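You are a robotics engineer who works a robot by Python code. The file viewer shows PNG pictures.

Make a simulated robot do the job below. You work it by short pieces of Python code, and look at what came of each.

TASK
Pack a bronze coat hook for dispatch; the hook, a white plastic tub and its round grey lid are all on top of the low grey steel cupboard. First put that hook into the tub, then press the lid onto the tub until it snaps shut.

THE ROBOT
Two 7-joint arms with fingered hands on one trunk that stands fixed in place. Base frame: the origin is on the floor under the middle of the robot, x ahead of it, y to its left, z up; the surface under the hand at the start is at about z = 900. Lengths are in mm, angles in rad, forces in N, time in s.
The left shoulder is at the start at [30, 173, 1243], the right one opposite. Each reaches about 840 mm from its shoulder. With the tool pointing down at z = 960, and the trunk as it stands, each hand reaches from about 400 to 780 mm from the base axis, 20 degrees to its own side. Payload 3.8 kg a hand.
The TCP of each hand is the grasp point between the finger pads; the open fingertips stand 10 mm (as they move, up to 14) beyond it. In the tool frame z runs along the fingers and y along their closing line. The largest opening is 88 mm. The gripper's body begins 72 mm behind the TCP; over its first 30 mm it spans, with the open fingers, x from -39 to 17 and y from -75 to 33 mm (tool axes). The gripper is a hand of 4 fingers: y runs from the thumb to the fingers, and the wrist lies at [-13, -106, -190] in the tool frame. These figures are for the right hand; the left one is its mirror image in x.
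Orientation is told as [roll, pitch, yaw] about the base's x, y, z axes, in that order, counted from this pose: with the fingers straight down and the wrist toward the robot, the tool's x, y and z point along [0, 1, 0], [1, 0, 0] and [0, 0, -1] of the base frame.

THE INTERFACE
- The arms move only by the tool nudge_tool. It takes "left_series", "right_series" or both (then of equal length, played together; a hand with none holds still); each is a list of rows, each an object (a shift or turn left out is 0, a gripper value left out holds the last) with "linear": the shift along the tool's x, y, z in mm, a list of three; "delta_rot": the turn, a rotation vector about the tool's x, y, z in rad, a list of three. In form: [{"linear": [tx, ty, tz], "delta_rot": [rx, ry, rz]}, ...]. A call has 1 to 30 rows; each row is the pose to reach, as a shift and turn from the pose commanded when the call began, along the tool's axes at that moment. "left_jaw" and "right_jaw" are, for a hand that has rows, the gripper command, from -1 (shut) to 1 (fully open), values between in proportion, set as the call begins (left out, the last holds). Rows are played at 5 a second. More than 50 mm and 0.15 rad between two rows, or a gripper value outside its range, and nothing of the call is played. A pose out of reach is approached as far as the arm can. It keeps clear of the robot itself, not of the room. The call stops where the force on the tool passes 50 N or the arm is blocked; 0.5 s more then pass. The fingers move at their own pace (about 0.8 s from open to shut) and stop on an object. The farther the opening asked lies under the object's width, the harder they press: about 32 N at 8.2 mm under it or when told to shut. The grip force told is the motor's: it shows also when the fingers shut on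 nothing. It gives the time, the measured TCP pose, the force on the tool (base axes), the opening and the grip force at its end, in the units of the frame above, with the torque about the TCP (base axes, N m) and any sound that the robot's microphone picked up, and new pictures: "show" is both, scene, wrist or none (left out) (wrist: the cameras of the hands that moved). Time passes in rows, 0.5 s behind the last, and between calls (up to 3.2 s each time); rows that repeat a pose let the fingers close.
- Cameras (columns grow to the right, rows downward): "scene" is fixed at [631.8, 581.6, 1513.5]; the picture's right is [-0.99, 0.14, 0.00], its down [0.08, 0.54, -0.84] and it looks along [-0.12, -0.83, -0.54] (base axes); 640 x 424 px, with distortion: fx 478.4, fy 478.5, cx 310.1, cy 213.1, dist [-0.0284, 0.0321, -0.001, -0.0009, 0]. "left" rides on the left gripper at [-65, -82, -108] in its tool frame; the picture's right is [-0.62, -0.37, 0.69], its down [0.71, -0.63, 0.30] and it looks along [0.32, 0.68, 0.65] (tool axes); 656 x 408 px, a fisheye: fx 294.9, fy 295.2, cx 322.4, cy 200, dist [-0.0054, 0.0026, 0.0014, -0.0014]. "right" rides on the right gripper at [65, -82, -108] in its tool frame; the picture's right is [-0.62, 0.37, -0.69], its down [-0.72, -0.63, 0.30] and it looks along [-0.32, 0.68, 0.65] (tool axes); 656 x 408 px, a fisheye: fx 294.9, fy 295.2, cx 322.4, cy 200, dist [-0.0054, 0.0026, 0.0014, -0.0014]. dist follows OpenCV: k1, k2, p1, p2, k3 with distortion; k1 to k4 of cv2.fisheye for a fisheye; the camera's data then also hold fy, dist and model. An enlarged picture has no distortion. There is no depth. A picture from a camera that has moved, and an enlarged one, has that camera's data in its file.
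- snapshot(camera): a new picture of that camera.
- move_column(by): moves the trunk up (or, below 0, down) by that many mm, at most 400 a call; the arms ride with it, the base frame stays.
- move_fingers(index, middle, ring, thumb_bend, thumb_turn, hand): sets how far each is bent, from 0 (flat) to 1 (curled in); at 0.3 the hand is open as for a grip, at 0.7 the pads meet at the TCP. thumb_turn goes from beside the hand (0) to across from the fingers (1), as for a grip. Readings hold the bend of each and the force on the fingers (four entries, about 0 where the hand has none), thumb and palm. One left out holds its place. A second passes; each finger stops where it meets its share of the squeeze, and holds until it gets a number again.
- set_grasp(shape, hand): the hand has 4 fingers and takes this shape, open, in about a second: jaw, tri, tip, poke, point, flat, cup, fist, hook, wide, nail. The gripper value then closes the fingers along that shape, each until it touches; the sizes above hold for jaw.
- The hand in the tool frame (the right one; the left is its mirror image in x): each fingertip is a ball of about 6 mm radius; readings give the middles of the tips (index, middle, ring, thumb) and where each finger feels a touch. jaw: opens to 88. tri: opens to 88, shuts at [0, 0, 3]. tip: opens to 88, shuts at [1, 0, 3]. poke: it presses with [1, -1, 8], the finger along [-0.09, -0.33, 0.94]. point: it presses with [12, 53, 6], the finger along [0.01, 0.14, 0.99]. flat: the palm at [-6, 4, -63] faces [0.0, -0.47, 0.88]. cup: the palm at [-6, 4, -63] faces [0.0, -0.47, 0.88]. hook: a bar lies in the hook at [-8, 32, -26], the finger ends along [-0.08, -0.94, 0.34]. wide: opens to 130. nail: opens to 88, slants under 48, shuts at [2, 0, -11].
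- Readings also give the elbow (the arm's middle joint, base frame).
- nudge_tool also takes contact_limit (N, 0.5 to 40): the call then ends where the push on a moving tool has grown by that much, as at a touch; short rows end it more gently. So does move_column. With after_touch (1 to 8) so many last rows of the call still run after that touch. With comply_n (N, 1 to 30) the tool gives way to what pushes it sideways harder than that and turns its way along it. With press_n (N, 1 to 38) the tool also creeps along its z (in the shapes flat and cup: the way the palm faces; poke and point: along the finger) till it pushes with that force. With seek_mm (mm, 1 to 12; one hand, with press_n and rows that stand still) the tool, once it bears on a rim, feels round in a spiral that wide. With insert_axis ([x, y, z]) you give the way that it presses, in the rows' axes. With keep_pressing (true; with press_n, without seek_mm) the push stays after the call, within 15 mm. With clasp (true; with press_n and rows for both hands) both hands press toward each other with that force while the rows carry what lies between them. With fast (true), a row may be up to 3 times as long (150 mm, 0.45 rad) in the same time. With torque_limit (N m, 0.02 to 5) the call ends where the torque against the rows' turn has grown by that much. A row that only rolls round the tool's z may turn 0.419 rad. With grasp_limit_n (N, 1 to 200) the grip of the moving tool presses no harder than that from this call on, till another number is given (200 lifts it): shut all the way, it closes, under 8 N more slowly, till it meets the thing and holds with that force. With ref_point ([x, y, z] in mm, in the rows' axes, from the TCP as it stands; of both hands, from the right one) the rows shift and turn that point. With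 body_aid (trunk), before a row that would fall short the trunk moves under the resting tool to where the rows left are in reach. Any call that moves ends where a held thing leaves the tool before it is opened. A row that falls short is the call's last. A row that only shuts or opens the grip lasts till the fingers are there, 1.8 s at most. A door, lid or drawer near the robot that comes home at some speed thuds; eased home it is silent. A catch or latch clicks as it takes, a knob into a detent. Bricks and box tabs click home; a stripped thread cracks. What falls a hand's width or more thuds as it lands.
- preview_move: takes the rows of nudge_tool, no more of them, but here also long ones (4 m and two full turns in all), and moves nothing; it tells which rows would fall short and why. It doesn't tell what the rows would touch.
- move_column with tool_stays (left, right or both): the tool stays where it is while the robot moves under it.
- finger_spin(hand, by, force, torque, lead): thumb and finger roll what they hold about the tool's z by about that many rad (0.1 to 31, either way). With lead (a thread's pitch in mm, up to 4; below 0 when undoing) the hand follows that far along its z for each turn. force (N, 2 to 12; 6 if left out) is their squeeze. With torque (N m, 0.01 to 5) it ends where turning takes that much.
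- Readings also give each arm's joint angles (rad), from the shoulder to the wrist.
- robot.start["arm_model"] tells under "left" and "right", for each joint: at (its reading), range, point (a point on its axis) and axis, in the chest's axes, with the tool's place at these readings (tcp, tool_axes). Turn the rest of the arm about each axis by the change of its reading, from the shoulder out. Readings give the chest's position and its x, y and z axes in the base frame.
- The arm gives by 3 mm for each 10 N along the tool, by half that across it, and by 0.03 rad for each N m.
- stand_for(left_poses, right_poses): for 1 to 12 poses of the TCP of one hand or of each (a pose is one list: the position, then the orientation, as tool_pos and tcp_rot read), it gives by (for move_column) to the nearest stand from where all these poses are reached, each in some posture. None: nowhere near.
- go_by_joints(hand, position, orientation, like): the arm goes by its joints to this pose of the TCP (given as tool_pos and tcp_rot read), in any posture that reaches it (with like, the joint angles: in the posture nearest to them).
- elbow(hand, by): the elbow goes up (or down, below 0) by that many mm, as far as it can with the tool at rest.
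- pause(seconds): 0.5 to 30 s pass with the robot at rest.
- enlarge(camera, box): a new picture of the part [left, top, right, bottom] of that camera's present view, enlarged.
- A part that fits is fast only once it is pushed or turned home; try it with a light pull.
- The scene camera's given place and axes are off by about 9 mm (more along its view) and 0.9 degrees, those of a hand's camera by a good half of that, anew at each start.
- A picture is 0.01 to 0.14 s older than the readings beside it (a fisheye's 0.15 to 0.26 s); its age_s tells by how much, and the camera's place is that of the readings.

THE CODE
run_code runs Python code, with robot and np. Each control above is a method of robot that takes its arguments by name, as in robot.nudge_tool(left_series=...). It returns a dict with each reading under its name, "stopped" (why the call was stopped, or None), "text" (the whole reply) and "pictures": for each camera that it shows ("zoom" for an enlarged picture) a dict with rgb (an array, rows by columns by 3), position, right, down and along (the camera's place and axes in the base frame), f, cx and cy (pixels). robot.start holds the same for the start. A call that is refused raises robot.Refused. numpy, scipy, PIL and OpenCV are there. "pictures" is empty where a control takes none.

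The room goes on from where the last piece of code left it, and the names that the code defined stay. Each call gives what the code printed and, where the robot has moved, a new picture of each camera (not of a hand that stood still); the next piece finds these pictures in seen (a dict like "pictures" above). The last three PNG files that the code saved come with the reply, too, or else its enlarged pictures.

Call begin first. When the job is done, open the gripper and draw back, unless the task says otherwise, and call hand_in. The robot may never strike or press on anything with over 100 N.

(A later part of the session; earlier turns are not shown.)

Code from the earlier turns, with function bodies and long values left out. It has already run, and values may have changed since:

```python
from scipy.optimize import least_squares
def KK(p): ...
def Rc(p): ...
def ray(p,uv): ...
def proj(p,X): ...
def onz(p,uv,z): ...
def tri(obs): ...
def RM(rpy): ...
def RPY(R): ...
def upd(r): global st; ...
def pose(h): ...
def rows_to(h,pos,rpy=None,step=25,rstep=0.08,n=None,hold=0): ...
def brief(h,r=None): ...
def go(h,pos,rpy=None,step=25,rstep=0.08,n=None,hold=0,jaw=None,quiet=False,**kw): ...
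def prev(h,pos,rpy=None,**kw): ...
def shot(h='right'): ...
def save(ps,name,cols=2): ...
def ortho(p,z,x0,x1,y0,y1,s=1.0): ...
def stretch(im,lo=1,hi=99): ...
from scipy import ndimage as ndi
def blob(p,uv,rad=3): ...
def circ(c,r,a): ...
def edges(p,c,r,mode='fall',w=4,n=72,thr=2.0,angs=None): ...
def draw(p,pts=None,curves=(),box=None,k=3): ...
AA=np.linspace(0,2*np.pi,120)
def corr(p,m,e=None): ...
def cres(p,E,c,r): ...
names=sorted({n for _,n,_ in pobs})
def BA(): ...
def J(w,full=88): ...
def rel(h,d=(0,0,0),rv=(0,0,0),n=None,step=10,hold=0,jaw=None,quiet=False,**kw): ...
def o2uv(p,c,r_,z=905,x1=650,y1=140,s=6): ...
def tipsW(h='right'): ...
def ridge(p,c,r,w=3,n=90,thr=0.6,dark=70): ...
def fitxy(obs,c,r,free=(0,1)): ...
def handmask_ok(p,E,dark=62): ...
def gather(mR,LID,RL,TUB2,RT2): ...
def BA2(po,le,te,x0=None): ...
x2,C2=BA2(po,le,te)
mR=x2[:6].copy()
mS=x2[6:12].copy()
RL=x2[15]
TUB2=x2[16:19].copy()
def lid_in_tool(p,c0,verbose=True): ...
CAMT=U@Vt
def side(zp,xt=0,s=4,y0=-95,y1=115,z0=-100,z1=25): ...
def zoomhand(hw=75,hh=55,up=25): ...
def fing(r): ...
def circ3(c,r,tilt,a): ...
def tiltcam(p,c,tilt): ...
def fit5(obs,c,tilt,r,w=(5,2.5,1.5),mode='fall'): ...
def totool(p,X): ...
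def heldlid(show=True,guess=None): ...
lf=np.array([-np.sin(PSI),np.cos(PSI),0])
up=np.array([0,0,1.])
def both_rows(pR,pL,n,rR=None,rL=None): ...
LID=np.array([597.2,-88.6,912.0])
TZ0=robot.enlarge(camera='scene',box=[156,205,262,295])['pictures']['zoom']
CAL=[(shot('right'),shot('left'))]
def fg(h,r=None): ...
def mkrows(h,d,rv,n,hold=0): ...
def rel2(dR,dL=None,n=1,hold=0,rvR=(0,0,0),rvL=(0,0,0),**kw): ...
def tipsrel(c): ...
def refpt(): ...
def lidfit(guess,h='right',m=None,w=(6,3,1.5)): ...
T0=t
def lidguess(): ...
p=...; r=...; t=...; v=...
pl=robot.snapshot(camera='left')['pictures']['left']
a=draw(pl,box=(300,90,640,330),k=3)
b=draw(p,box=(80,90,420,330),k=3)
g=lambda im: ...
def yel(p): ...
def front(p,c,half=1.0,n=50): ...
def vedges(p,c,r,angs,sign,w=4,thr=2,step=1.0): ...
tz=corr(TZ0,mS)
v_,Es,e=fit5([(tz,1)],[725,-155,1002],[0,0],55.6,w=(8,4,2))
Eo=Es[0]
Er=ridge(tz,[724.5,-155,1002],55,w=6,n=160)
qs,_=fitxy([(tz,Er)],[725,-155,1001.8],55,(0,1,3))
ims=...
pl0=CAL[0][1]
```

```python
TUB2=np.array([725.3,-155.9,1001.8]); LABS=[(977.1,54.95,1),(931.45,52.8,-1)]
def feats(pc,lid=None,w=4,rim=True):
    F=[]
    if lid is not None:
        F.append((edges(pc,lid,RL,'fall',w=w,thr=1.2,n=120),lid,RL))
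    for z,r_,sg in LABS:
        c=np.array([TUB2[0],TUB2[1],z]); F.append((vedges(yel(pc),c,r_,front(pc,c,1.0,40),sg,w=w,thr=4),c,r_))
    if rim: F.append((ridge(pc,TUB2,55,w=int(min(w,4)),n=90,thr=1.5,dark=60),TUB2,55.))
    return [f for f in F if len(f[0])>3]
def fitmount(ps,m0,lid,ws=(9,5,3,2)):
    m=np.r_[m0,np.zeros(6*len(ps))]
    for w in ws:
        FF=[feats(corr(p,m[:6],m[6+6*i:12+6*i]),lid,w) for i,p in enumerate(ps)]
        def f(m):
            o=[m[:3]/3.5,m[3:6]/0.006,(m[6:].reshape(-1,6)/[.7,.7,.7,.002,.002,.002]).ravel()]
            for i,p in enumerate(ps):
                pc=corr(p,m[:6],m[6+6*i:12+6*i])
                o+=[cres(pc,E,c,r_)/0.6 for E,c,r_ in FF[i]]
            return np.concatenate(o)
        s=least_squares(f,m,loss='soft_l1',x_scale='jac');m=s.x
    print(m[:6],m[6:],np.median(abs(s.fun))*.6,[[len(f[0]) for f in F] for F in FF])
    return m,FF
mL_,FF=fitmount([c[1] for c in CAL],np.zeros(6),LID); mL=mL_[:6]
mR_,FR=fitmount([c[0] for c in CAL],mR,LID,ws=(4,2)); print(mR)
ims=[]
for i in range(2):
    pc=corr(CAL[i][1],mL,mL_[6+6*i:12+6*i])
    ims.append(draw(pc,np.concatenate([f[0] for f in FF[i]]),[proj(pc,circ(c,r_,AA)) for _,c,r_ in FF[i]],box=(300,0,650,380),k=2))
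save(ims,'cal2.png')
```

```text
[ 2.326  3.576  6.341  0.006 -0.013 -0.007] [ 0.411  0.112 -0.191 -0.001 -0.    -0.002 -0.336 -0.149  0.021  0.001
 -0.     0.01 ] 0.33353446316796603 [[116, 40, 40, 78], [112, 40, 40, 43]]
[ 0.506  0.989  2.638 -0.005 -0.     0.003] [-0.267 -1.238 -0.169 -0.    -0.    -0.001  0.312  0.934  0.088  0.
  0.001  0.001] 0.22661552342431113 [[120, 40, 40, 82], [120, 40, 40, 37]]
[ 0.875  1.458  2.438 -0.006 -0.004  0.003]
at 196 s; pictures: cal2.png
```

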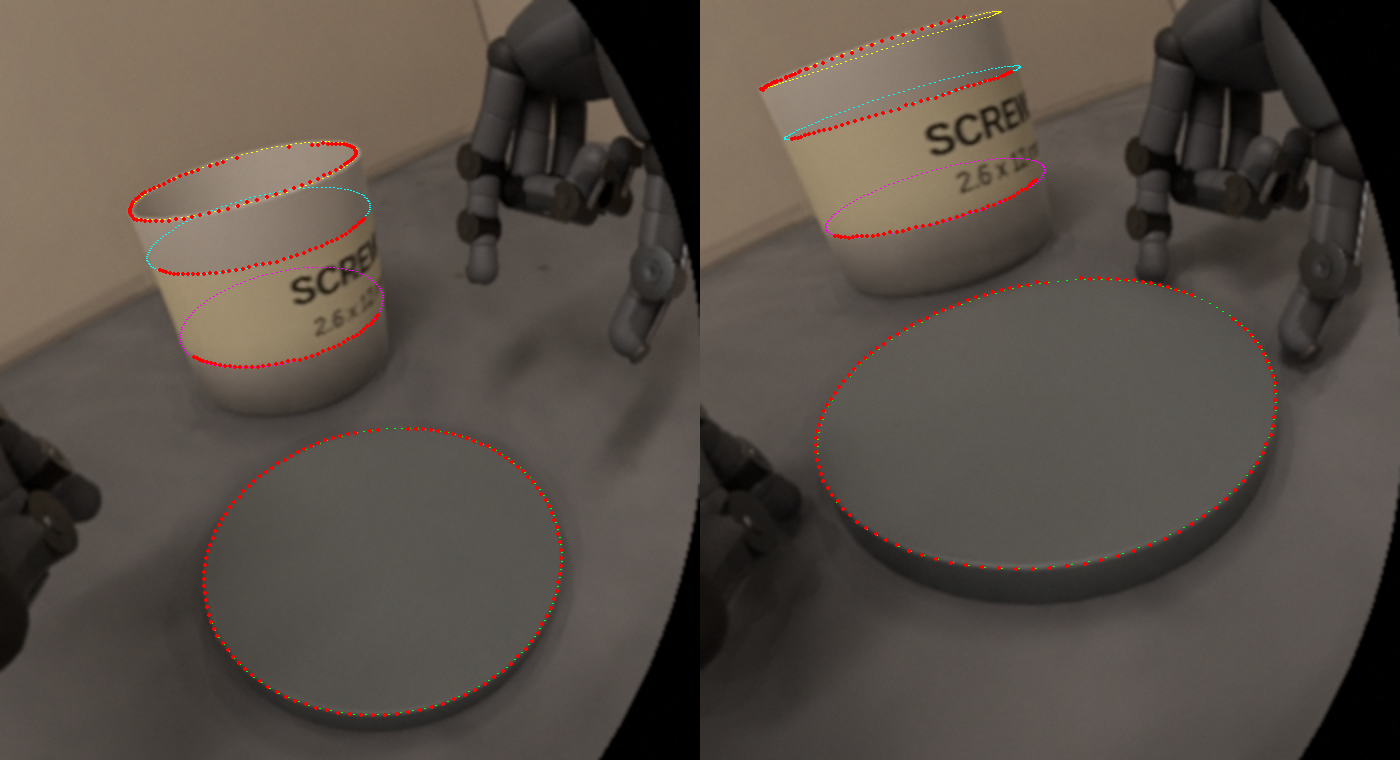

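```python
def srows(h,d,rv,n,hold):
    p,R=pose(h); dt=R.T@np.array(d,float); rt=R.T@np.array(rv,float)
    ss=[(1-np.cos(np.pi*i/n))/2 for i in range(1,n+1)]+[1]*hold
    return [{'linear':(dt*s).tolist(),'delta_rot':(rt*s).tolist()} for s in ss]
def carry(d,n=16,hold=2,f=5.5,**kw):
    r=upd(robot.nudge_tool(right_series=srows('right',d,[0,0,0],n,hold),left_series=srows('left',d,[0,0,0],n,hold),clasp=True,press_n=f,ref_point=refpt(),**kw))
    for h in('right','left'): brief(h,r); fg(h,r)
    return r
T0=t
r=carry([0,0,108],n=18)
v,t,p,E=lidfit(lidguess()); T0=t; tipsrel(v[:3])
vl,_,pl,El=lidfit(v[:3],'left',mL)
```

```text
right pos [584.7, -143.3, 1028.0] rot [0.436, 0.026, -0.256] F [-1.0, -6.0, -0.7] w 47.5 gf 0.2 stop None
right ff [4.1, 0.0, 0.1, 0.0, 2.7, 0.0] touch [[2.0, 29.0, 4.3], None, None, [1.6, -28.9, 3.1]] mean [-1.09, -5.61, -0.09] F [-1.0, -6.0, -0.7]
left pos [611.5, -25.7, 1025.6] rot [-0.54, -0.367, -0.082] F [0.6, 6.3, 0.7] w 0.0 gf 0.0 stop None
left ff [6.3, 0.1, 0.1, 0.0, 0.1, 0.0] touch [[-5.3, 3.2, 4.8], None, None, None] mean [1.33, 5.69, -0.15] F [0.6, 6.3, 0.7]
right lid [ 598.371  -90.442 1032.117   -0.01     0.001] tool [50.001 -1.027 20.544] err 0.10 110
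[[28.0, -54.3, -8.7], [-31.4, -56.0, -5.9], [0.3, 62.9, -7.0]]
left lid [ 595.943  -90.448 1032.296   -0.014    0.002] tool None err 0.14 89
at 200 s; pictures: scene, right, left
```

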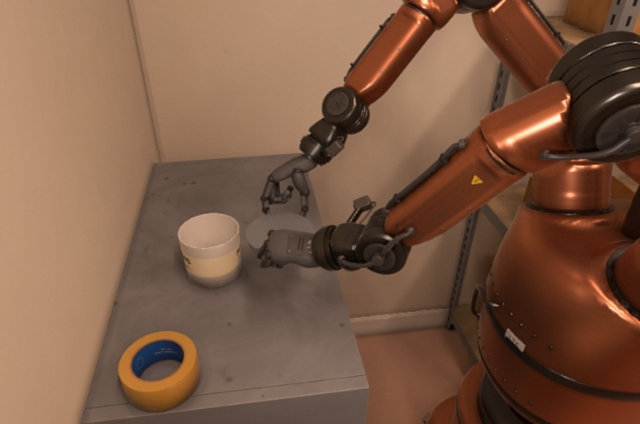

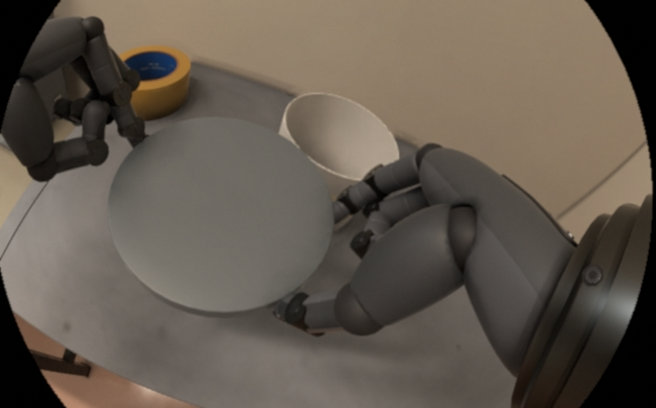

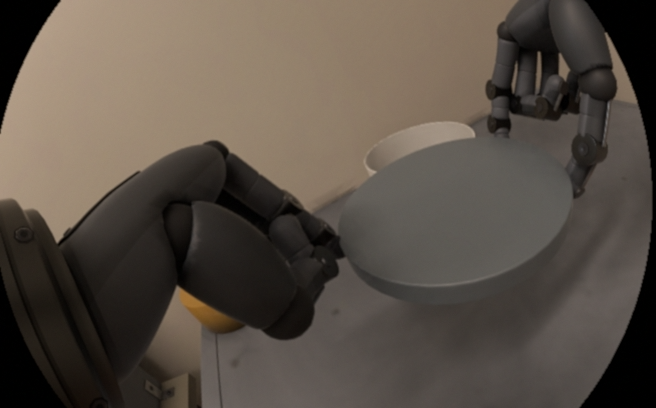

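```python
d=np.r_[TUB2[:2]-(0.6*v[:2]+0.4*vl[:2]),0]; print(d)
pv=robot.preview_move(right_series=srows('right',d,[0,0,0],10,0),left_series=srows('left',d,[0,0,0],10,0))['text']; print(pv[:200])
assert pv.startswith('every row')
r=carry(d,n=24)
v,t,p,E=lidfit(lidguess()); T0=t; tipsrel(v[:3])
vl,_,pl,El=lidfit(v[:3],'left',mL)
zs=robot.enlarge(camera='scene',box=[156,185,262,295])['pictures']['zoom']
```

```text
[127.9   -65.456   0.   ]
every row is in reach
left fingertips at the last pose, as now bent (base frame): [[741.0, -100.0, 1026.0], [727.0, -69.0, 1053.0], [726.0, -53.0, 1051.0], [725.0, -82.0, 1055.0]]
right fingertips at 
right pos [713.2, -206.8, 1029.3] rot [0.438, 0.028, -0.255] F [-0.9, -5.5, -0.1] w 49.0 gf 0.7 stop None
right ff [3.1, 0.0, 0.0, 0.0, 2.3, 0.1] touch [[1.9, 30.3, 3.6], None, None, [1.1, -28.5, 4.9]] mean [-1.19, -5.13, 0.14] F [-0.9, -5.5, -0.1]
left pos [740.3, -92.7, 1024.3] rot [-0.54, -0.365, -0.086] F [1.0, 4.3, 1.2] w 0.0 gf 0.0 stop None
left ff [5.3, 0.0, 0.0, 0.0, 0.0, 0.0] touch [[-4.6, 3.1, 5.5], None, None, None] mean [1.16, 4.75, -0.26] F [1.0, 4.3, 1.2]
right lid [ 726.264 -156.483 1031.807   -0.013    0.014] tool [50.033 -0.97  20.4  ] err 0.17 90
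[[30.6, -51.8, -6.7], [-32.2, -52.4, -4.8], [2.5, 62.6, -8.0]]
left lid [ 724.783 -154.992 1033.533   -0.016   -0.012] tool None err 0.18 79
at 205 s; pictures: scene, right, left, 261_zoom.png
```

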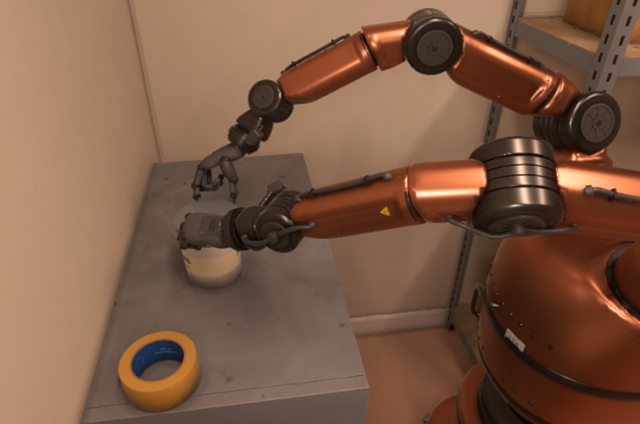

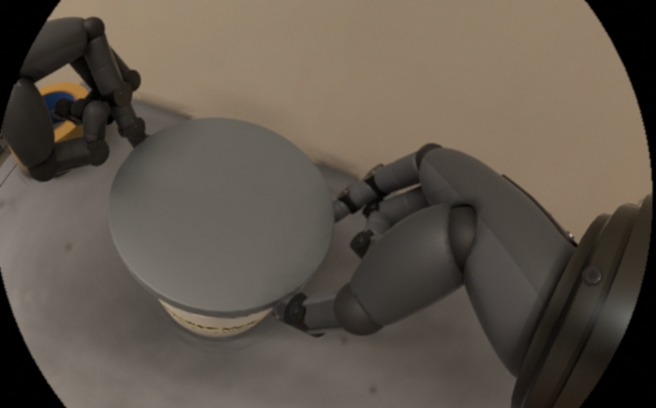

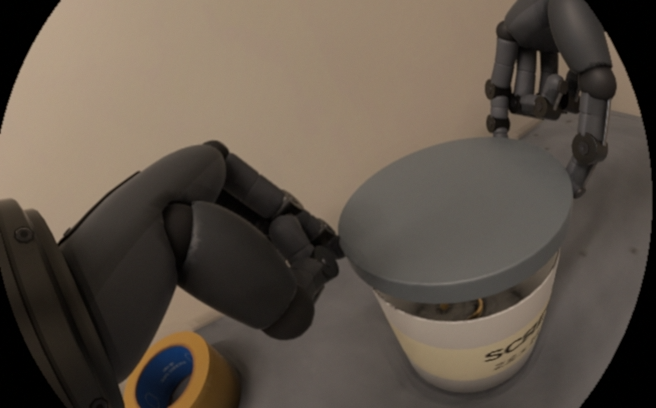

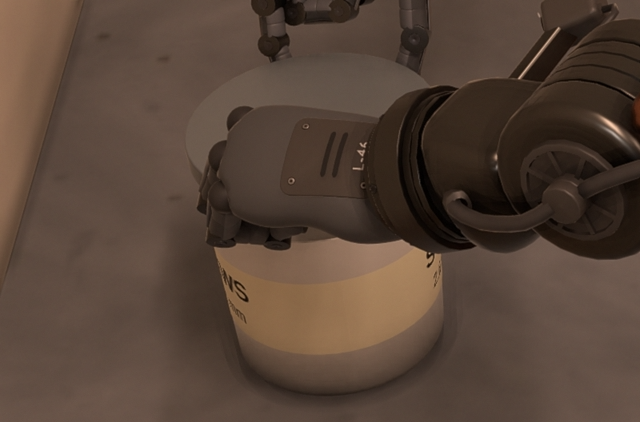

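```python
def cedges(p,c,r,w=2,n=160,thr=2.0,angs=None,sig=5):
    a3=p['rgb'].astype(float); lum=a3.mean(2); ch=((a3[...,0])-a3[...,2])*2.0
    G=[ndi.gaussian_filter(x_,0.6) for x_ in(lum,ch)]
    a=np.linspace(0,2*np.pi,n,endpoint=False) if angs is None else angs
    u=proj(p,circ(c,r,a)); t=proj(p,circ(c,r,a+0.01))-u; t/=np.linalg.norm(t,axis=1)[:,None]
    nr=np.c_[t[:,1],-t[:,0]]; s=np.arange(-w,w+.01,0.1);out=[]
    for i in range(len(a)):
        if not(3<u[i,0]<lum.shape[1]-4 and 3<u[i,1]<lum.shape[0]-4): continue
        d=0
        for g in G:
            pr=np.mean([ndi.map_coordinates(g,[u[i,1]+s*nr[i,1]+e*t[i,1],u[i,0]+s*nr[i,0]+e*t[i,0]],order=1) for e in(-2,-1,0,1,2)],0)
            d=d+(ndi.gaussian_filter1d(pr,sig,order=1,mode='nearest')*10)**2
        d=np.sqrt(d); j=d.argmax()
        if d[j]>thr and 2<j<len(s)-3: out.append(u[i]+s[j]*nr[i])
    return np.array(out).reshape(-1,2)
SP={n:np.array([x2[21+2*i],x2[22+2*i],x2[20]]) for i,n in enumerate(names)}
sOff=np.r_[TUB2-qs[:3],0,0,0]
def joint(pR,pL,zS,v0,rimvis=True,name='j.png'):
    x=np.r_[v0,np.zeros(12)]
    base=[(pR,mR),(pL,mL)]
    zc=corr(zS,mS,sOff)
    for w in (4,2.5,1.8):
        C=[corr(p,m,x[5+6*i:11+6*i]) for i,(p,m) in enumerate(base)]
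        LE=[cedges(tiltcam(c,x[:3],x[3:5]),x[:3],RL,w=w) for c in C]
        SE=cedges(tiltcam(zc,x[:3],x[3:5]),x[:3],RL,w=w*2,angs=np.radians(np.linspace(-140,-5,50)),thr=0.8,sig=8)
        TF=[]
        for i,c in enumerate(C):
            F=[]
            for z,r_,sg in LABS:
                cc=np.array([TUB2[0],TUB2[1],z])
                if i==0 and sg==1: continue
                F.append((vedges(yel(c),cc,r_,front(c,cc,0.8 if i else 0.5,40),sg,w=w,thr=4),cc,r_))
            if i==1 and rimvis: F.append((vedges(c,TUB2,54.4,front(c,TUB2,0.6,40),1,w=w,thr=4),TUB2,54.4))
            TF.append([f for f in F if len(f[0])>3])
        PO=[]
        for i,c in enumerate(C):
            for n,X in SP.items():
                uv0=proj(c,X)[0]
                if not(12<uv0[0]<640 and 12<uv0[1]<395): continue
                uv,s=blob(c,uv0); patch=c['rgb'][int(uv[1])-7:int(uv[1])+8,int(uv[0])-7:int(uv[0])+8].mean(2)
                if np.linalg.norm(uv-uv0)<3 and s>2.5 and patch.std()<7 and patch.mean()>65: PO.append((i,X,uv))
        def f(x):
            o=[(x[5:].reshape(2,6)/[[1,1,1,.003,.003,.003],[1.5,1.5,1.5,.006,.006,.006]]).ravel()]
            C=[corr(p,m,x[5+6*i:11+6*i]) for i,(p,m) in enumerate(base)]
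            for i,c in enumerate(C):
                o.append(cres(tiltcam(c,x[:3],x[3:5]),LE[i],x[:3],RL)/0.8)
                o+=[cres(c,E,cc,r_)/0.8 for E,cc,r_ in TF[i]]
            if len(SE)>3:o.append(cres(tiltcam(zc,x[:3],x[3:5]),SE,x[:3],RL)/2.0)
            o+=[(proj(C[i],X)[0]-uv)/0.6 for i,X,uv in PO]
            return np.concatenate(o)
        s=least_squares(f,x,loss='cauchy',x_scale='jac');x=s.x
    sd=np.sqrt(np.diag(np.linalg.inv(s.jac.T@s.jac)))
    print('lid-tub',x[:3]-TUB2,'tilt',x[3:5],'sd',sd[:5]);print('cam corr',x[5:].reshape(2,6),'specks',len(PO),'scene pts',len(SE))
    C=[corr(p,m,x[5+6*i:11+6*i]) for i,(p,m) in enumerate(base)]
    ims=[]
    for i,(c,box) in enumerate(zip(C,[(60,100,380,408),(320,100,640,408)])):
        ims.append(draw(c,np.concatenate([LE[i]]+[f[0] for f in TF[i]]),[proj(c,circ3(x[:3],RL,x[3:5],AA)),proj(c,circ(TUB2,55,AA))],box=box,k=2))
    ims.append(draw(zc,SE,[proj(zc,circ3(x[:3],RL,x[3:5],AA)),proj(zc,circ(TUB2,55,AA))],box=(160,20,480,328),k=2))
    save(ims,name,3)
    return x[:5]
vj=joint(p,pl,zs,np.r_[0.5*(v[:3]+vl[:3]),-0.014,0])
```

```text
lid-tub [-0.334  1.245 31.031] tilt [-0.018  0.012] sd [0.186 0.179 0.251 0.002 0.002]
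cam corr [[-1.895  1.772  0.366  0.    -0.006  0.001]
 [ 0.204  1.115  1.024 -0.001  0.002 -0.001]] specks 5 scene pts 50
at 205 s; pictures: j.png
```

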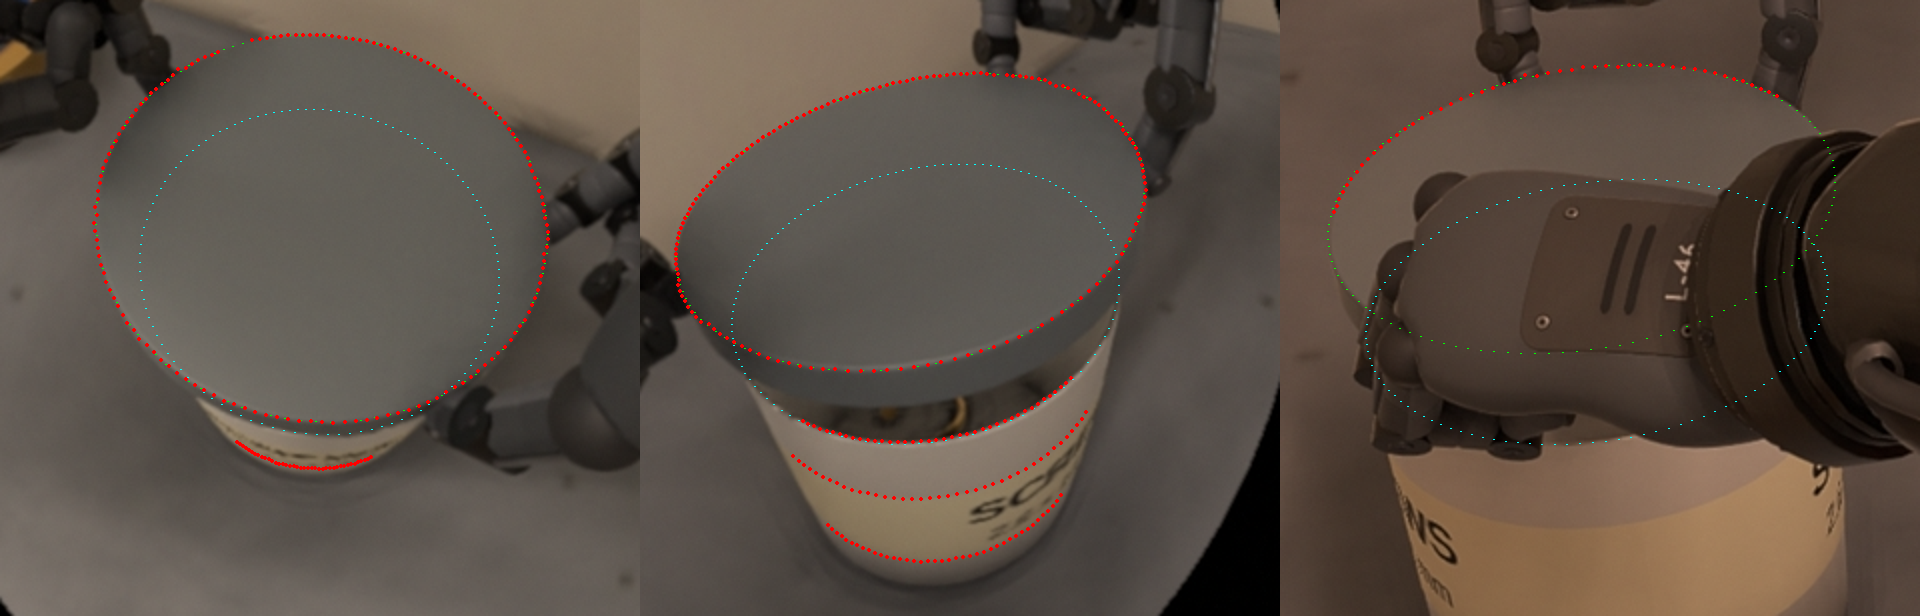

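```python
def carry2(dR,dL,n=6,hold=2,f=5.0,rvR=(0,0,0),**kw):
    r=upd(robot.nudge_tool(right_series=srows('right',dR,rvR,n,hold),left_series=srows('left',dL,[0,0,0],n,hold),clasp=True,press_n=f,ref_point=refpt(),**kw))
    for h in('right','left'): brief(h,r); fg(h,r)
    return r
def look(v0,rimvis=True,name='j.png'):
    pR=robot.snapshot(camera='right')['pictures']['right'];pL=robot.snapshot(camera='left')['pictures']['left']
    zs=robot.enlarge(camera='scene',box=[156,185,262,295])['pictures']['zoom']
    global last; last=(pR,pL,zs)
    return joint(pR,pL,zs,v0,rimvis,name)
r=carry2([0.3,-1.2,-17.2],[0.3,-1.2,-15.0],n=7)
vj=look(np.r_[TUB2+[0,0,15],0,0.008],rimvis=False,name='j2.png')
```

```text
right pos [712.7, -208.5, 1011.1] rot [0.438, 0.028, -0.253] F [-0.9, -5.4, 0.5] w 49.1 gf 0.8 stop None
right ff [3.1, 0.1, 0.1, 0.0, 2.5, 0.0] touch [[2.2, 29.8, 4.4], None, None, [1.7, -30.2, 3.6]] mean [-1.21, -4.56, -0.19] F [-0.9, -5.4, 0.5]
left pos [739.9, -93.3, 1010.6] rot [-0.54, -0.365, -0.086] F [1.7, 4.5, 0.2] w 0.0 gf 0.0 stop None
left ff [5.4, 0.0, 0.0, 0.0, 0.0, 0.0] touch [[-4.6, 3.7, 5.4], None, None, None] mean [1.66, 4.99, -0.21] F [1.7, 4.5, 0.2]
lid-tub [ 0.311  0.355 15.043] tilt [-0.     0.009] sd [0.195 0.177 0.259 0.002 0.003]
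cam corr [[-0.582  1.809  0.202  0.001 -0.003  0.002]
 [-0.434  1.015  0.969 -0.003  0.004 -0.001]] specks 4 scene pts 50
at 207 s; pictures: scene, right, left, j2.png
```

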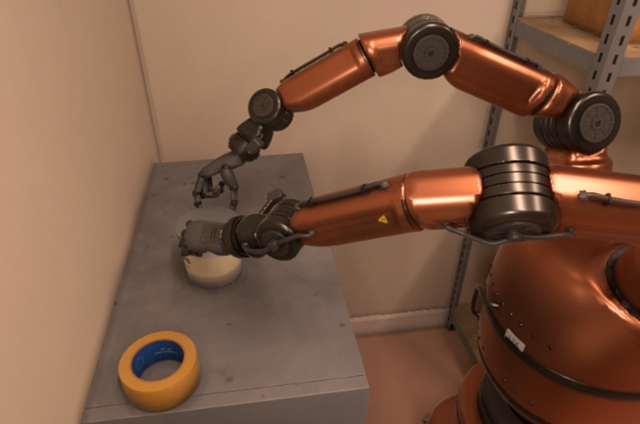

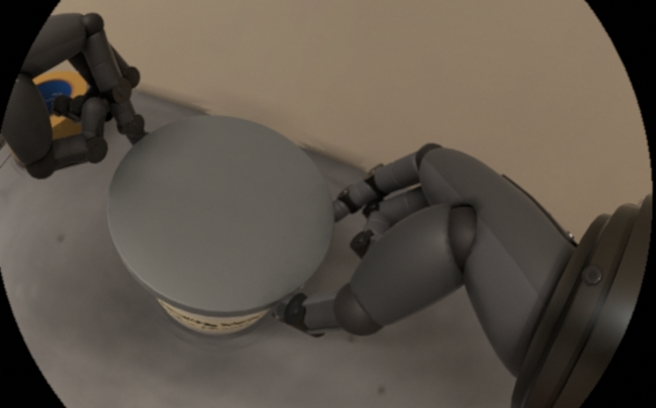

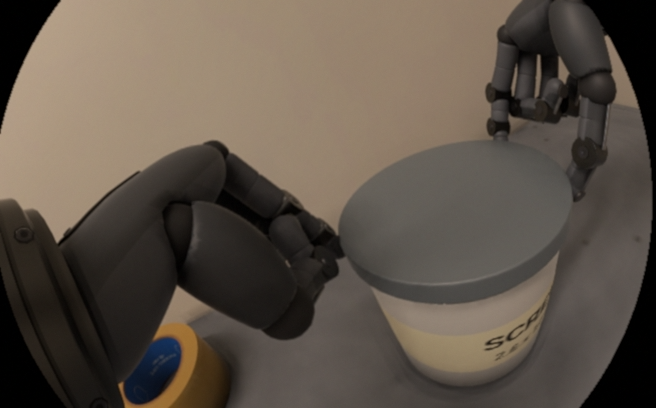

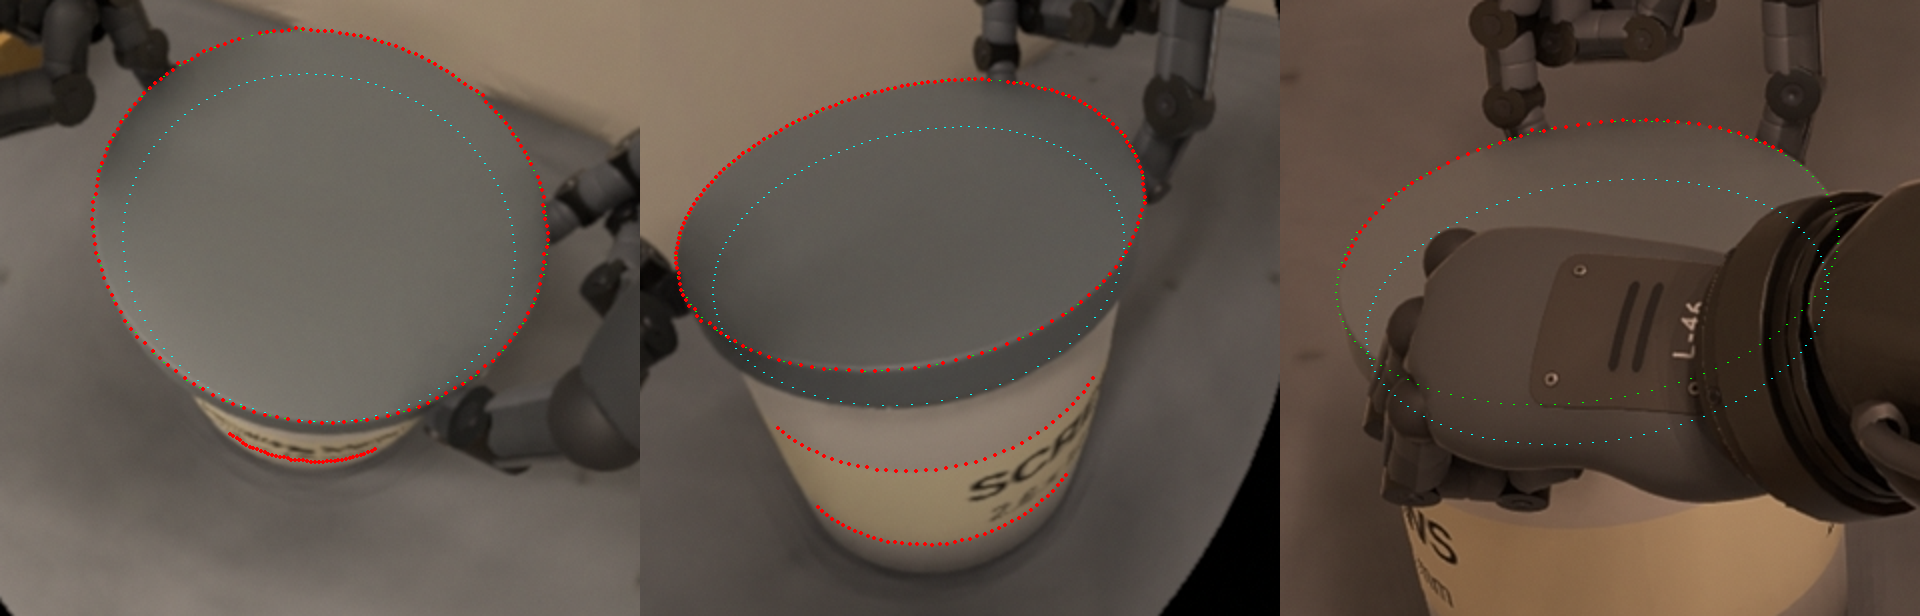

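```python
tot=0
for dz in (4,2,1.5,1.5,1.5,1.5,1.5):
    dd=[-0.3,-0.3,-dz] if tot==0 else [0,0,-dz]
    r=carry2(dd,dd,n=3,hold=3,f=5); tot+=dz
    fz=r['right_mean force'][2]+r['left_mean force'][2]
    print('down',tot,'fz',fz,r['stopped'])
    if fz>1.2 or r['stopped']: break
vj=look(np.r_[TUB2+[0,0,15-tot],0,0.005],rimvis=False,name='j3.png')
```

```text
right pos [712.1, -209.6, 1007.1] rot [0.436, 0.025, -0.256] F [-1.1, -5.4, -0.2] w 49.1 gf 0.4 stop None
right ff [2.9, 0.0, 0.0, 0.0, 2.2, 0.0] touch [[2.3, 30.1, 4.3], None, None, [2.3, -29.6, 3.9]] mean [-1.01, -4.63, -0.09] F [-1.1, -5.4, -0.2]
left pos [739.1, -94.3, 1005.6] rot [-0.54, -0.365, -0.086] F [1.0, 4.7, -0.4] w 0.0 gf 0.0 stop None
left ff [5.1, 0.0, 0.0, 0.1, 0.0, 0.0] touch [[-5.0, 3.7, 5.2], None, None, None] mean [1.2, 4.78, -0.14] F [1.0, 4.7, -0.4]
down 4 fz -0.23 None
right pos [711.5, -208.9, 1005.5] rot [0.436, 0.025, -0.256] F [-1.6, -5.8, -0.4] w 49.1 gf 0.8 stop None
right ff [2.8, 0.0, 0.0, 0.0, 2.4, 0.0] touch [[2.0, 30.2, 3.4], None, None, [3.1, -30.5, 3.9]] mean [-1.24, -5.14, -0.25] F [-1.6, -5.8, -0.4]
left pos [739.7, -93.6, 1004.8] rot [-0.54, -0.365, -0.086] F [1.8, 4.5, 0.0] w 0.0 gf 0.1 stop None
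left ff [5.0, 0.0, 0.0, 0.1, 0.1, 0.0] touch [[-4.7, 3.5, 5.8], None, None, None] mean [0.94, 5.12, -0.19] F [1.8, 4.5, 0.0]
down 6 fz -0.44 None
right pos [712.1, -209.9, 1002.5] rot [0.436, 0.025, -0.256] F [-1.0, -4.7, 0.3] w 49.2 gf 0.2 stop None
right ff [2.9, 0.0, 0.0, 0.1, 2.4, 0.0] touch [[2.0, 30.3, 3.9], None, None, [2.0, -30.5, 3.4]] mean [-1.47, -4.76, -0.25] F [-1.0, -4.7, 0.3]
left pos [740.0, -94.2, 1003.0] rot [-0.54, -0.365, -0.086] F [1.0, 4.2, -0.7] w 0.0 gf 0.1 stop None
left ff [5.1, 0.1, 0.0, 0.0, 0.0, 0.1] touch [[-4.3, 4.9, 5.9], None, None, None] mean [1.07, 5.23, -0.31] F [1.0, 4.2, -0.7]
down 7.5 fz -0.56 None
right pos [713.0, -209.7, 1001.6] rot [0.436, 0.025, -0.256] F [-1.2, -4.9, -0.7] w 49.2 gf 0.6 stop None
right ff [3.1, 0.0, 0.0, 0.1, 2.0, 0.0] touch [[1.7, 30.3, 3.7], None, None, [1.9, -29.8, 3.7]] mean [-1.31, -4.94, -0.37] F [-1.2, -4.9, -0.7]
left pos [739.9, -95.3, 1001.8] rot [-0.54, -0.365, -0.086] F [1.2, 4.3, 0.2] w 0.0 gf 0.0 stop None
left ff [4.9, 0.1, 0.0, 0.0, 0.1, 0.0] touch [[-5.1, 3.8, 5.1], None, None, None] mean [0.85, 4.69, 0.15] F [1.2, 4.3, 0.2]
down 9.0 fz -0.22 None
right pos [712.1, -208.6, 1000.6] rot [0.436, 0.025, -0.256] F [-1.6, -5.0, -0.3] w 49.2 gf 1.0 stop None
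right ff [2.9, 0.1, 0.1, 0.0, 2.2, 0.1] touch [[2.9, 29.5, 4.2], None, None, [2.5, -29.3, 4.0]] mean [-1.01, -4.88, -0.17] F [-1.6, -5.0, -0.3]
left pos [740.1, -94.1, 1000.8] rot [-0.54, -0.365, -0.086] F [1.6, 4.4, 0.7] w 0.0 gf 0.0 stop None
left ff [5.1, 0.0, 0.1, 0.1, 0.0, 0.0] touch [[-5.3, 4.4, 6.5], None, None, None] mean [1.37, 4.89, 0.04] F [1.6, 4.4, 0.7]
down 10.5 fz -0.13 None
right pos [713.5, -208.6, 1000.0] rot [0.436, 0.025, -0.255] F [-1.4, -4.8, 0.2] w 49.4 gf 0.3 stop None
right ff [2.8, 0.0, 0.1, 0.0, 2.5, 0.0] touch [[1.8, 30.1, 3.6], None, None, [1.5, -29.8, 4.2]] mean [-1.09, -5.04, -0.16] F [-1.4, -4.8, 0.2]
left pos [740.3, -94.1, 999.3] rot [-0.54, -0.365, -0.086] F [1.2, 4.9, -0.4] w 0.0 gf 0.3 stop None
left ff [5.0, 0.0, 0.0, 0.1, 0.0, 0.0] touch [[-4.5, 3.5, 6.3], None, None, None] mean [1.58, 4.57, 0.02] F [1.2, 4.9, -0.4]
down 12.0 fz -0.14 None
right pos [713.1, -208.7, 999.6] rot [0.437, 0.025, -0.255] F [-2.0, -5.6, 0.3] w 49.4 gf 1.2 stop None
right ff [2.9, 0.0, 0.0, 0.0, 2.5, 0.0] touch [[1.7, 30.2, 4.3], None, None, [2.3, -30.1, 3.0]] mean [-0.92, -5.1, 0.33] F [-2.0, -5.6, 0.3]
left pos [739.1, -94.8, 997.6] rot [-0.54, -0.365, -0.086] F [1.1, 5.8, 0.6] w 0.0 gf 0.0 stop None
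left ff [5.3, 0.0, 0.0, 0.0, 0.1, 0.1] touch [[-4.3, 3.3, 5.8], None, None, None] mean [1.27, 5.33, -0.11] F [1.1, 5.8, 0.6]
down 13.5 fz 0.22000000000000003 None
lid-tub [-0.29  -0.3    2.632] tilt [-0.002 -0.003] sd [0.175 0.173 0.264 0.003 0.003]
cam corr [[-0.328  1.362  0.449  0.    -0.004  0.001]
 [-0.075  1.764  0.879 -0.002  0.     0.001]] specks 2 scene pts 50
at 218 s; pictures: scene, right, left, j3.png
```

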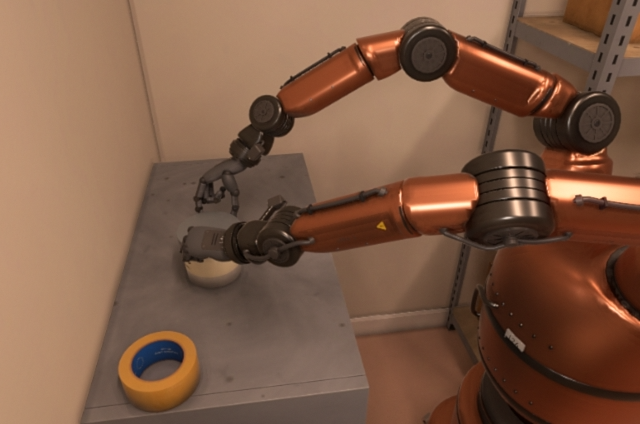

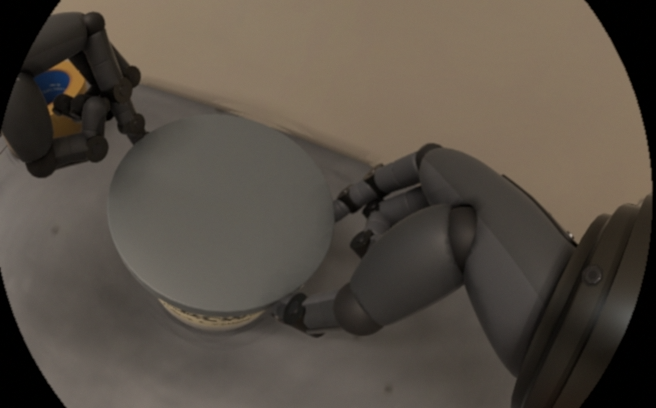

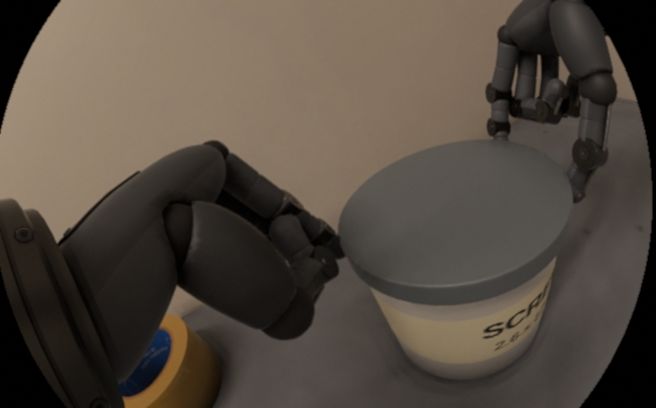

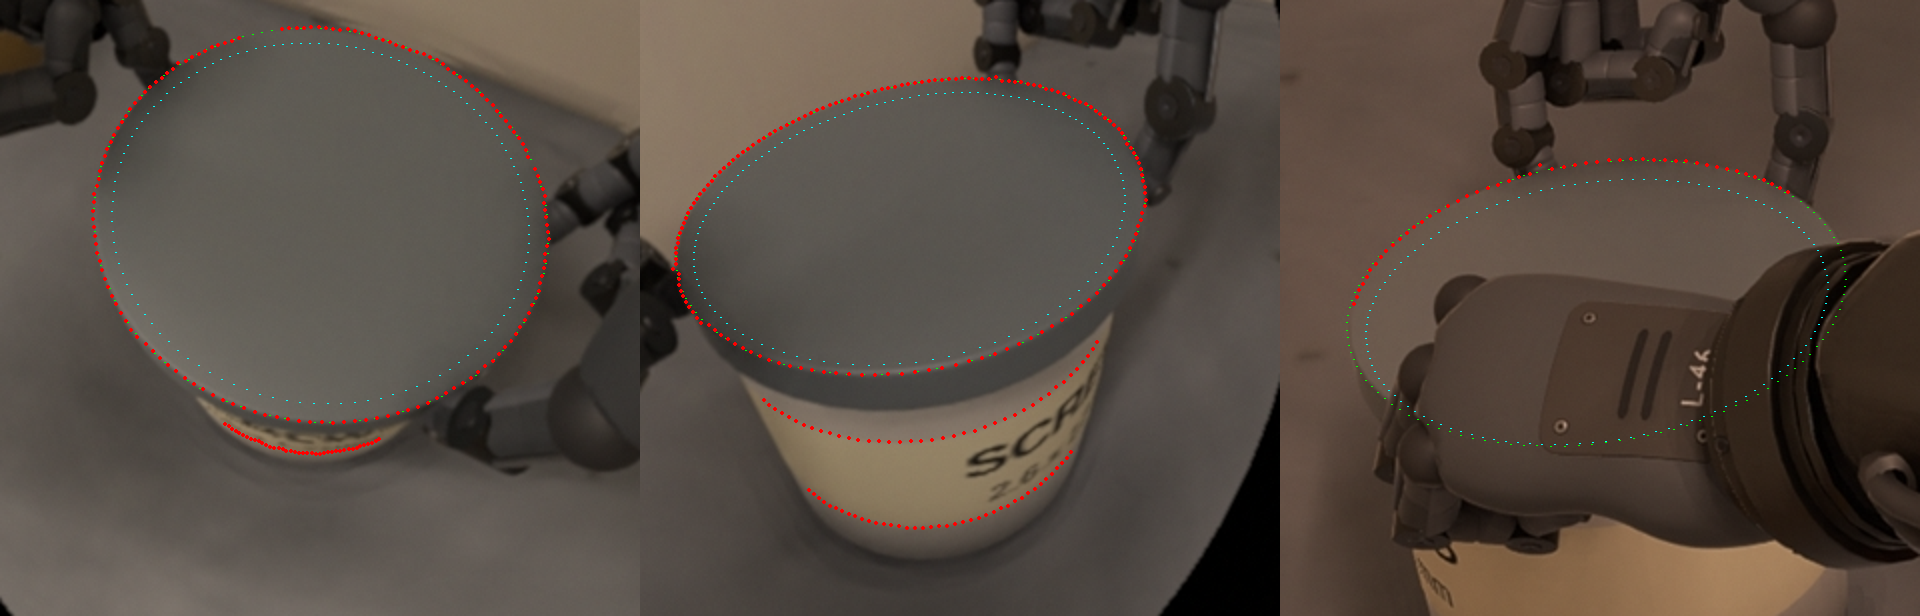

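```python
r=carry2([0,0,-1],[0,0,-1],n=2,hold=3,f=4)
r=rel2(-3*lf,3*lf,n=6,hold=1)
r=rel2(-14*lf,14*lf,n=3)
vj=look(np.r_[TUB2+[0,0,2.5],0,0],rimvis=False,name='j4.png')
r=rel2(-10*lf+50*up,10*lf+50*up,n=4)
r=go('left',[600,100,1130],[-0.3,-0.2,0.0])
r=go('left',[430,330,1170],[0,0,0.2])
Z1=robot.enlarge(camera='scene',box=[156,205,262,295])['pictures']['zoom']
save([Z1['rgb']],'z1.png',1)
```

```text
right pos [711.4, -208.7, 998.4] rot [0.438, 0.025, -0.255] F [-1.2, -4.0, 1.6] w 49.3 gf 0.3 stop None
right ff [2.6, 0.0, 0.0, 0.1, 1.8, 0.0] touch [[2.3, 29.9, 5.4], None, None, [2.5, -29.5, 3.2]] mean [-1.11, -3.94, 1.71] F [-1.2, -4.0, 1.6]
left pos [741.2, -94.3, 998.0] rot [-0.541, -0.367, -0.086] F [0.0, 4.0, 0.6] w 0.0 gf 0.1 stop None
left ff [3.9, 0.0, 0.0, 0.0, 0.0, 0.1] touch [[-4.8, 2.7, 5.0], None, None, None] mean [1.1, 3.9, 0.83] F [0.0, 4.0, 0.6]
right pos [710.7, -209.9, 997.9] rot [0.439, 0.026, -0.253] F [-0.5, -0.9, 1.3] w 49.2 gf 0.9 stop None
right ff [1.0, 0.0, 0.0, 0.0, 0.7, 0.1] touch [[3.0, 29.5, 5.3], None, None, [4.0, -29.1, 4.4]] mean None F [-0.5, -0.9, 1.3]
left pos [739.4, -92.8, 996.0] rot [-0.542, -0.367, -0.086] F [0.1, 1.0, 0.6] w 0.0 gf 0.0 stop None
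left ff [1.3, 0.0, 0.0, 0.0, 0.0, 0.1] touch [[-5.4, 1.6, 4.7], None, None, None] mean None F [0.1, 1.0, 0.6]
right pos [709.9, -217.1, 995.8] rot [0.44, 0.026, -0.252] F [-0.4, -0.6, 0.0] w 49.3 gf 0.0 stop stopped in row 3 (right hand): the held thing left the tool; the commanded pose is now the measured one
right ff [0.0, 0.0, 0.1, 0.0, 0.0, 0.0] touch None mean None F [-0.4, -0.6, 0.0]
left pos [740.5, -86.7, 996.1] rot [-0.542, -0.367, -0.086] F [0.3, -0.6, -0.6] w 0.0 gf 0.0 stop stopped in row 3 (right hand): the held thing left the tool; the commanded pose is now the measured one
left ff [0.0, 0.1, 0.0, 0.1, 0.0, 0.0] touch None mean None F [0.3, -0.6, -0.6]
lid-tub [-0.259 -0.311  2.01 ] tilt [-0.001 -0.004] sd [0.175 0.166 0.253 0.002 0.003]
cam corr [[ 0.779  0.321  0.175  0.001 -0.002  0.   ]
 [ 1.495 -1.97   0.23   0.     0.004 -0.   ]] specks 2 scene pts 50
right pos [709.8, -225.1, 1046.4] rot [0.44, 0.026, -0.252] F [-0.3, -0.4, 0.1] w 49.3 gf 0.0 stop None
right ff [0.0, 0.0, 0.0, 0.1, 0.0, 0.1] touch None mean None F [-0.3, -0.4, 0.1]
left pos [744.4, -74.5, 1045.0] rot [-0.542, -0.367, -0.086] F [0.9, 0.2, -0.9] w 0.0 gf 0.2 stop None
left ff [0.0, 0.0, 0.0, 0.0, 0.0, 0.0] touch None mean None F [0.9, 0.2, -0.9]
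left pos [596.8, 97.0, 1130.5] rot [-0.298, -0.2, 0.0] F [0.6, -0.2, 0.8] w 0.0 gf 0.1 stop None
left pos [431.6, 331.0, 1170.6] rot [-0.006, -0.001, 0.198] F [0.6, 0.3, 0.1] w 0.0 gf 0.1 stop None
at 229 s; pictures: scene, right, left, j4.png, z1.png
```

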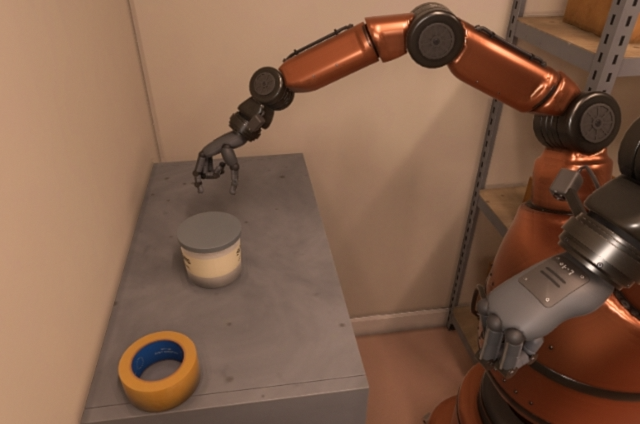

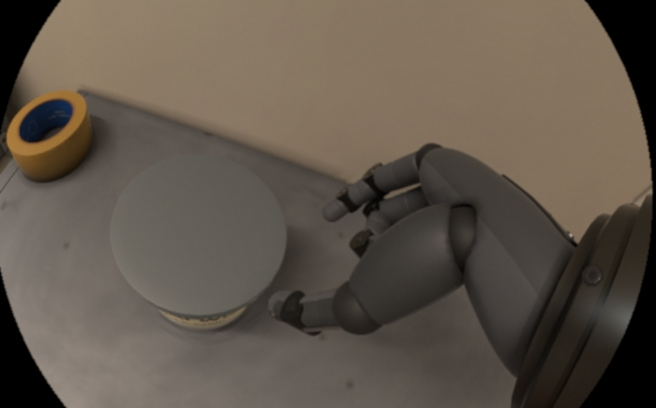

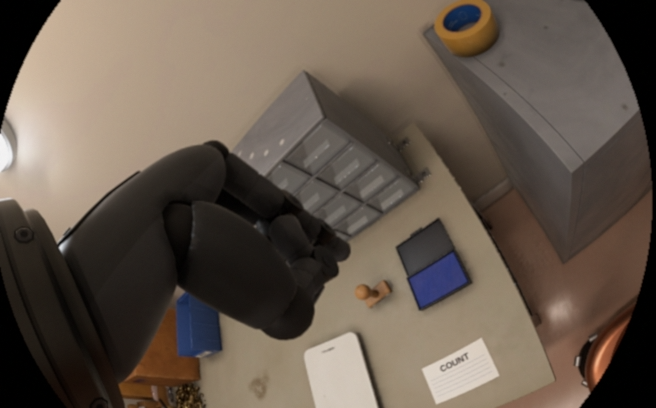

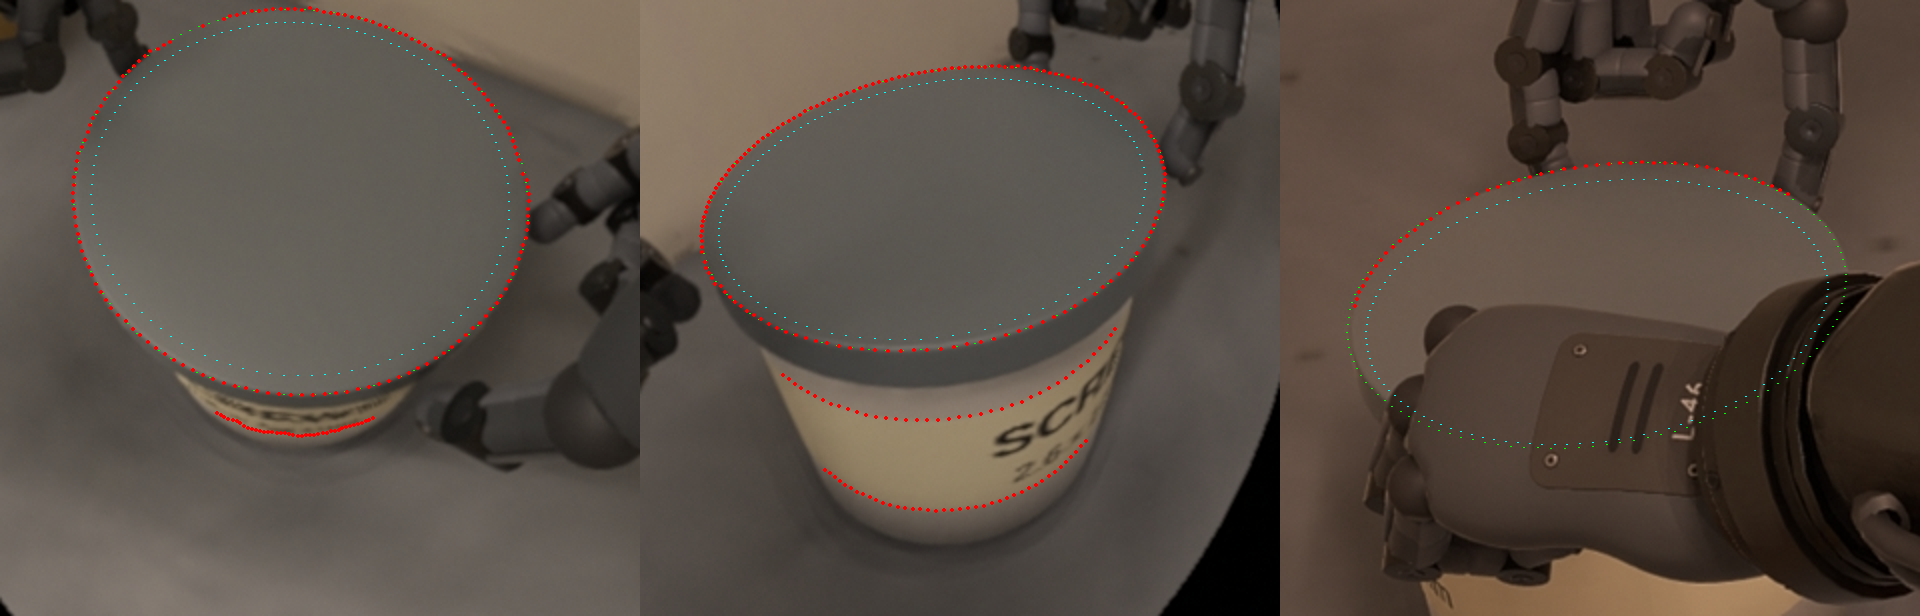

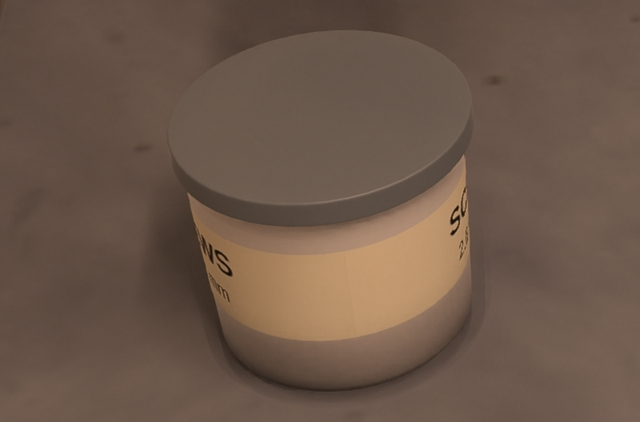

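```python
r=go('right',[724,-153,1045],[0,0,0])
r=upd(robot.set_grasp(shape='jaw',hand='right'))
r=go('right',[725,-153,1022],[0,0,0],jaw=J(24),step=6,grasp_limit_n=200); print(r['right_fingertips'])
r=rel('right',[0,0,-14],n=10,contact_limit=3); fg('right',r)
known=set(robot.start.keys())
def extra(r): 
    return [l for l in r['text'].split('\n') if not l.startswith(('left_','right_','clock','chest','trunk','right joints','left joints'))]
print(extra(r))
for F in (12,22):
    r=rel('right',n=1,hold=9,press_n=F); fg('right',r); print(F,r['right_moment'],extra(r))
```

```text
right pos [720.3, -155.1, 1042.7] rot [-0.003, 0.002, 0.003] F [1.5, 0.7, -0.5] w 49.3 gf 0.1 stop None
right pos [726.4, -152.2, 1022.5] rot [0.007, 0.002, -0.006] F [0.5, -0.6, 0.0] w 25.2 gf 0.0 stop None
[[4.1, 16.3, 3.2], [-8.6, 18.1, 3.2], [-23.9, 18.6, 0.3], [0.1, -19.3, 1.8]]
right pos [725.4, -152.1, 1013.4] rot [0.007, 0.002, -0.006] F [1.0, -0.4, 1.7] w 23.5 gf 0.1 stop stopped in row 10 (right hand): the force on the tool changed by as much as was asked; the commanded pose now lies on the row's line, as far along as the tool got
right ff [0.0, 0.0, 0.1, 0.1, 1.5, 0.1] touch [None, None, None, [3.4, -22.0, 9.7]] mean None F [1.0, -0.4, 1.7]
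["stopped in row 10 (right hand): the force on the tool changed by as much as was asked; the commanded pose now lies on the row's line, as far along as the tool got"]
right pos [725.6, -152.0, 1013.2] rot [0.005, -0.005, -0.006] F [-0.8, -0.1, 12.6] w 23.4 gf 0.1 stop None
right ff [4.6, 0.0, 0.0, 0.0, 8.5, 0.1] touch [[7.9, 18.5, 9.7], None, None, [2.5, -22.0, 10.0]] mean [-0.32, -0.34, 10.51] F [-0.8, -0.1, 12.6]
12 [0.07, 0.11, 0.01] []
right pos [724.9, -152.3, 1012.5] rot [0.009, -0.006, -0.006] F [-4.1, -0.4, 21.4] w 23.4 gf 1.0 stop None
right ff [0.5, 1.5, 0.1, 0.0, 19.7, 0.0] touch [[8.0, 15.3, 8.8], [-6.6, 14.3, 8.3], None, [3.8, -18.0, 8.0]] mean [-1.73, -0.75, 20.38] F [-4.1, -0.4, 21.4]
22 [0.05, 0.36, -0.03] ['heard: snap']
at 240 s; pictures: scene, right
```

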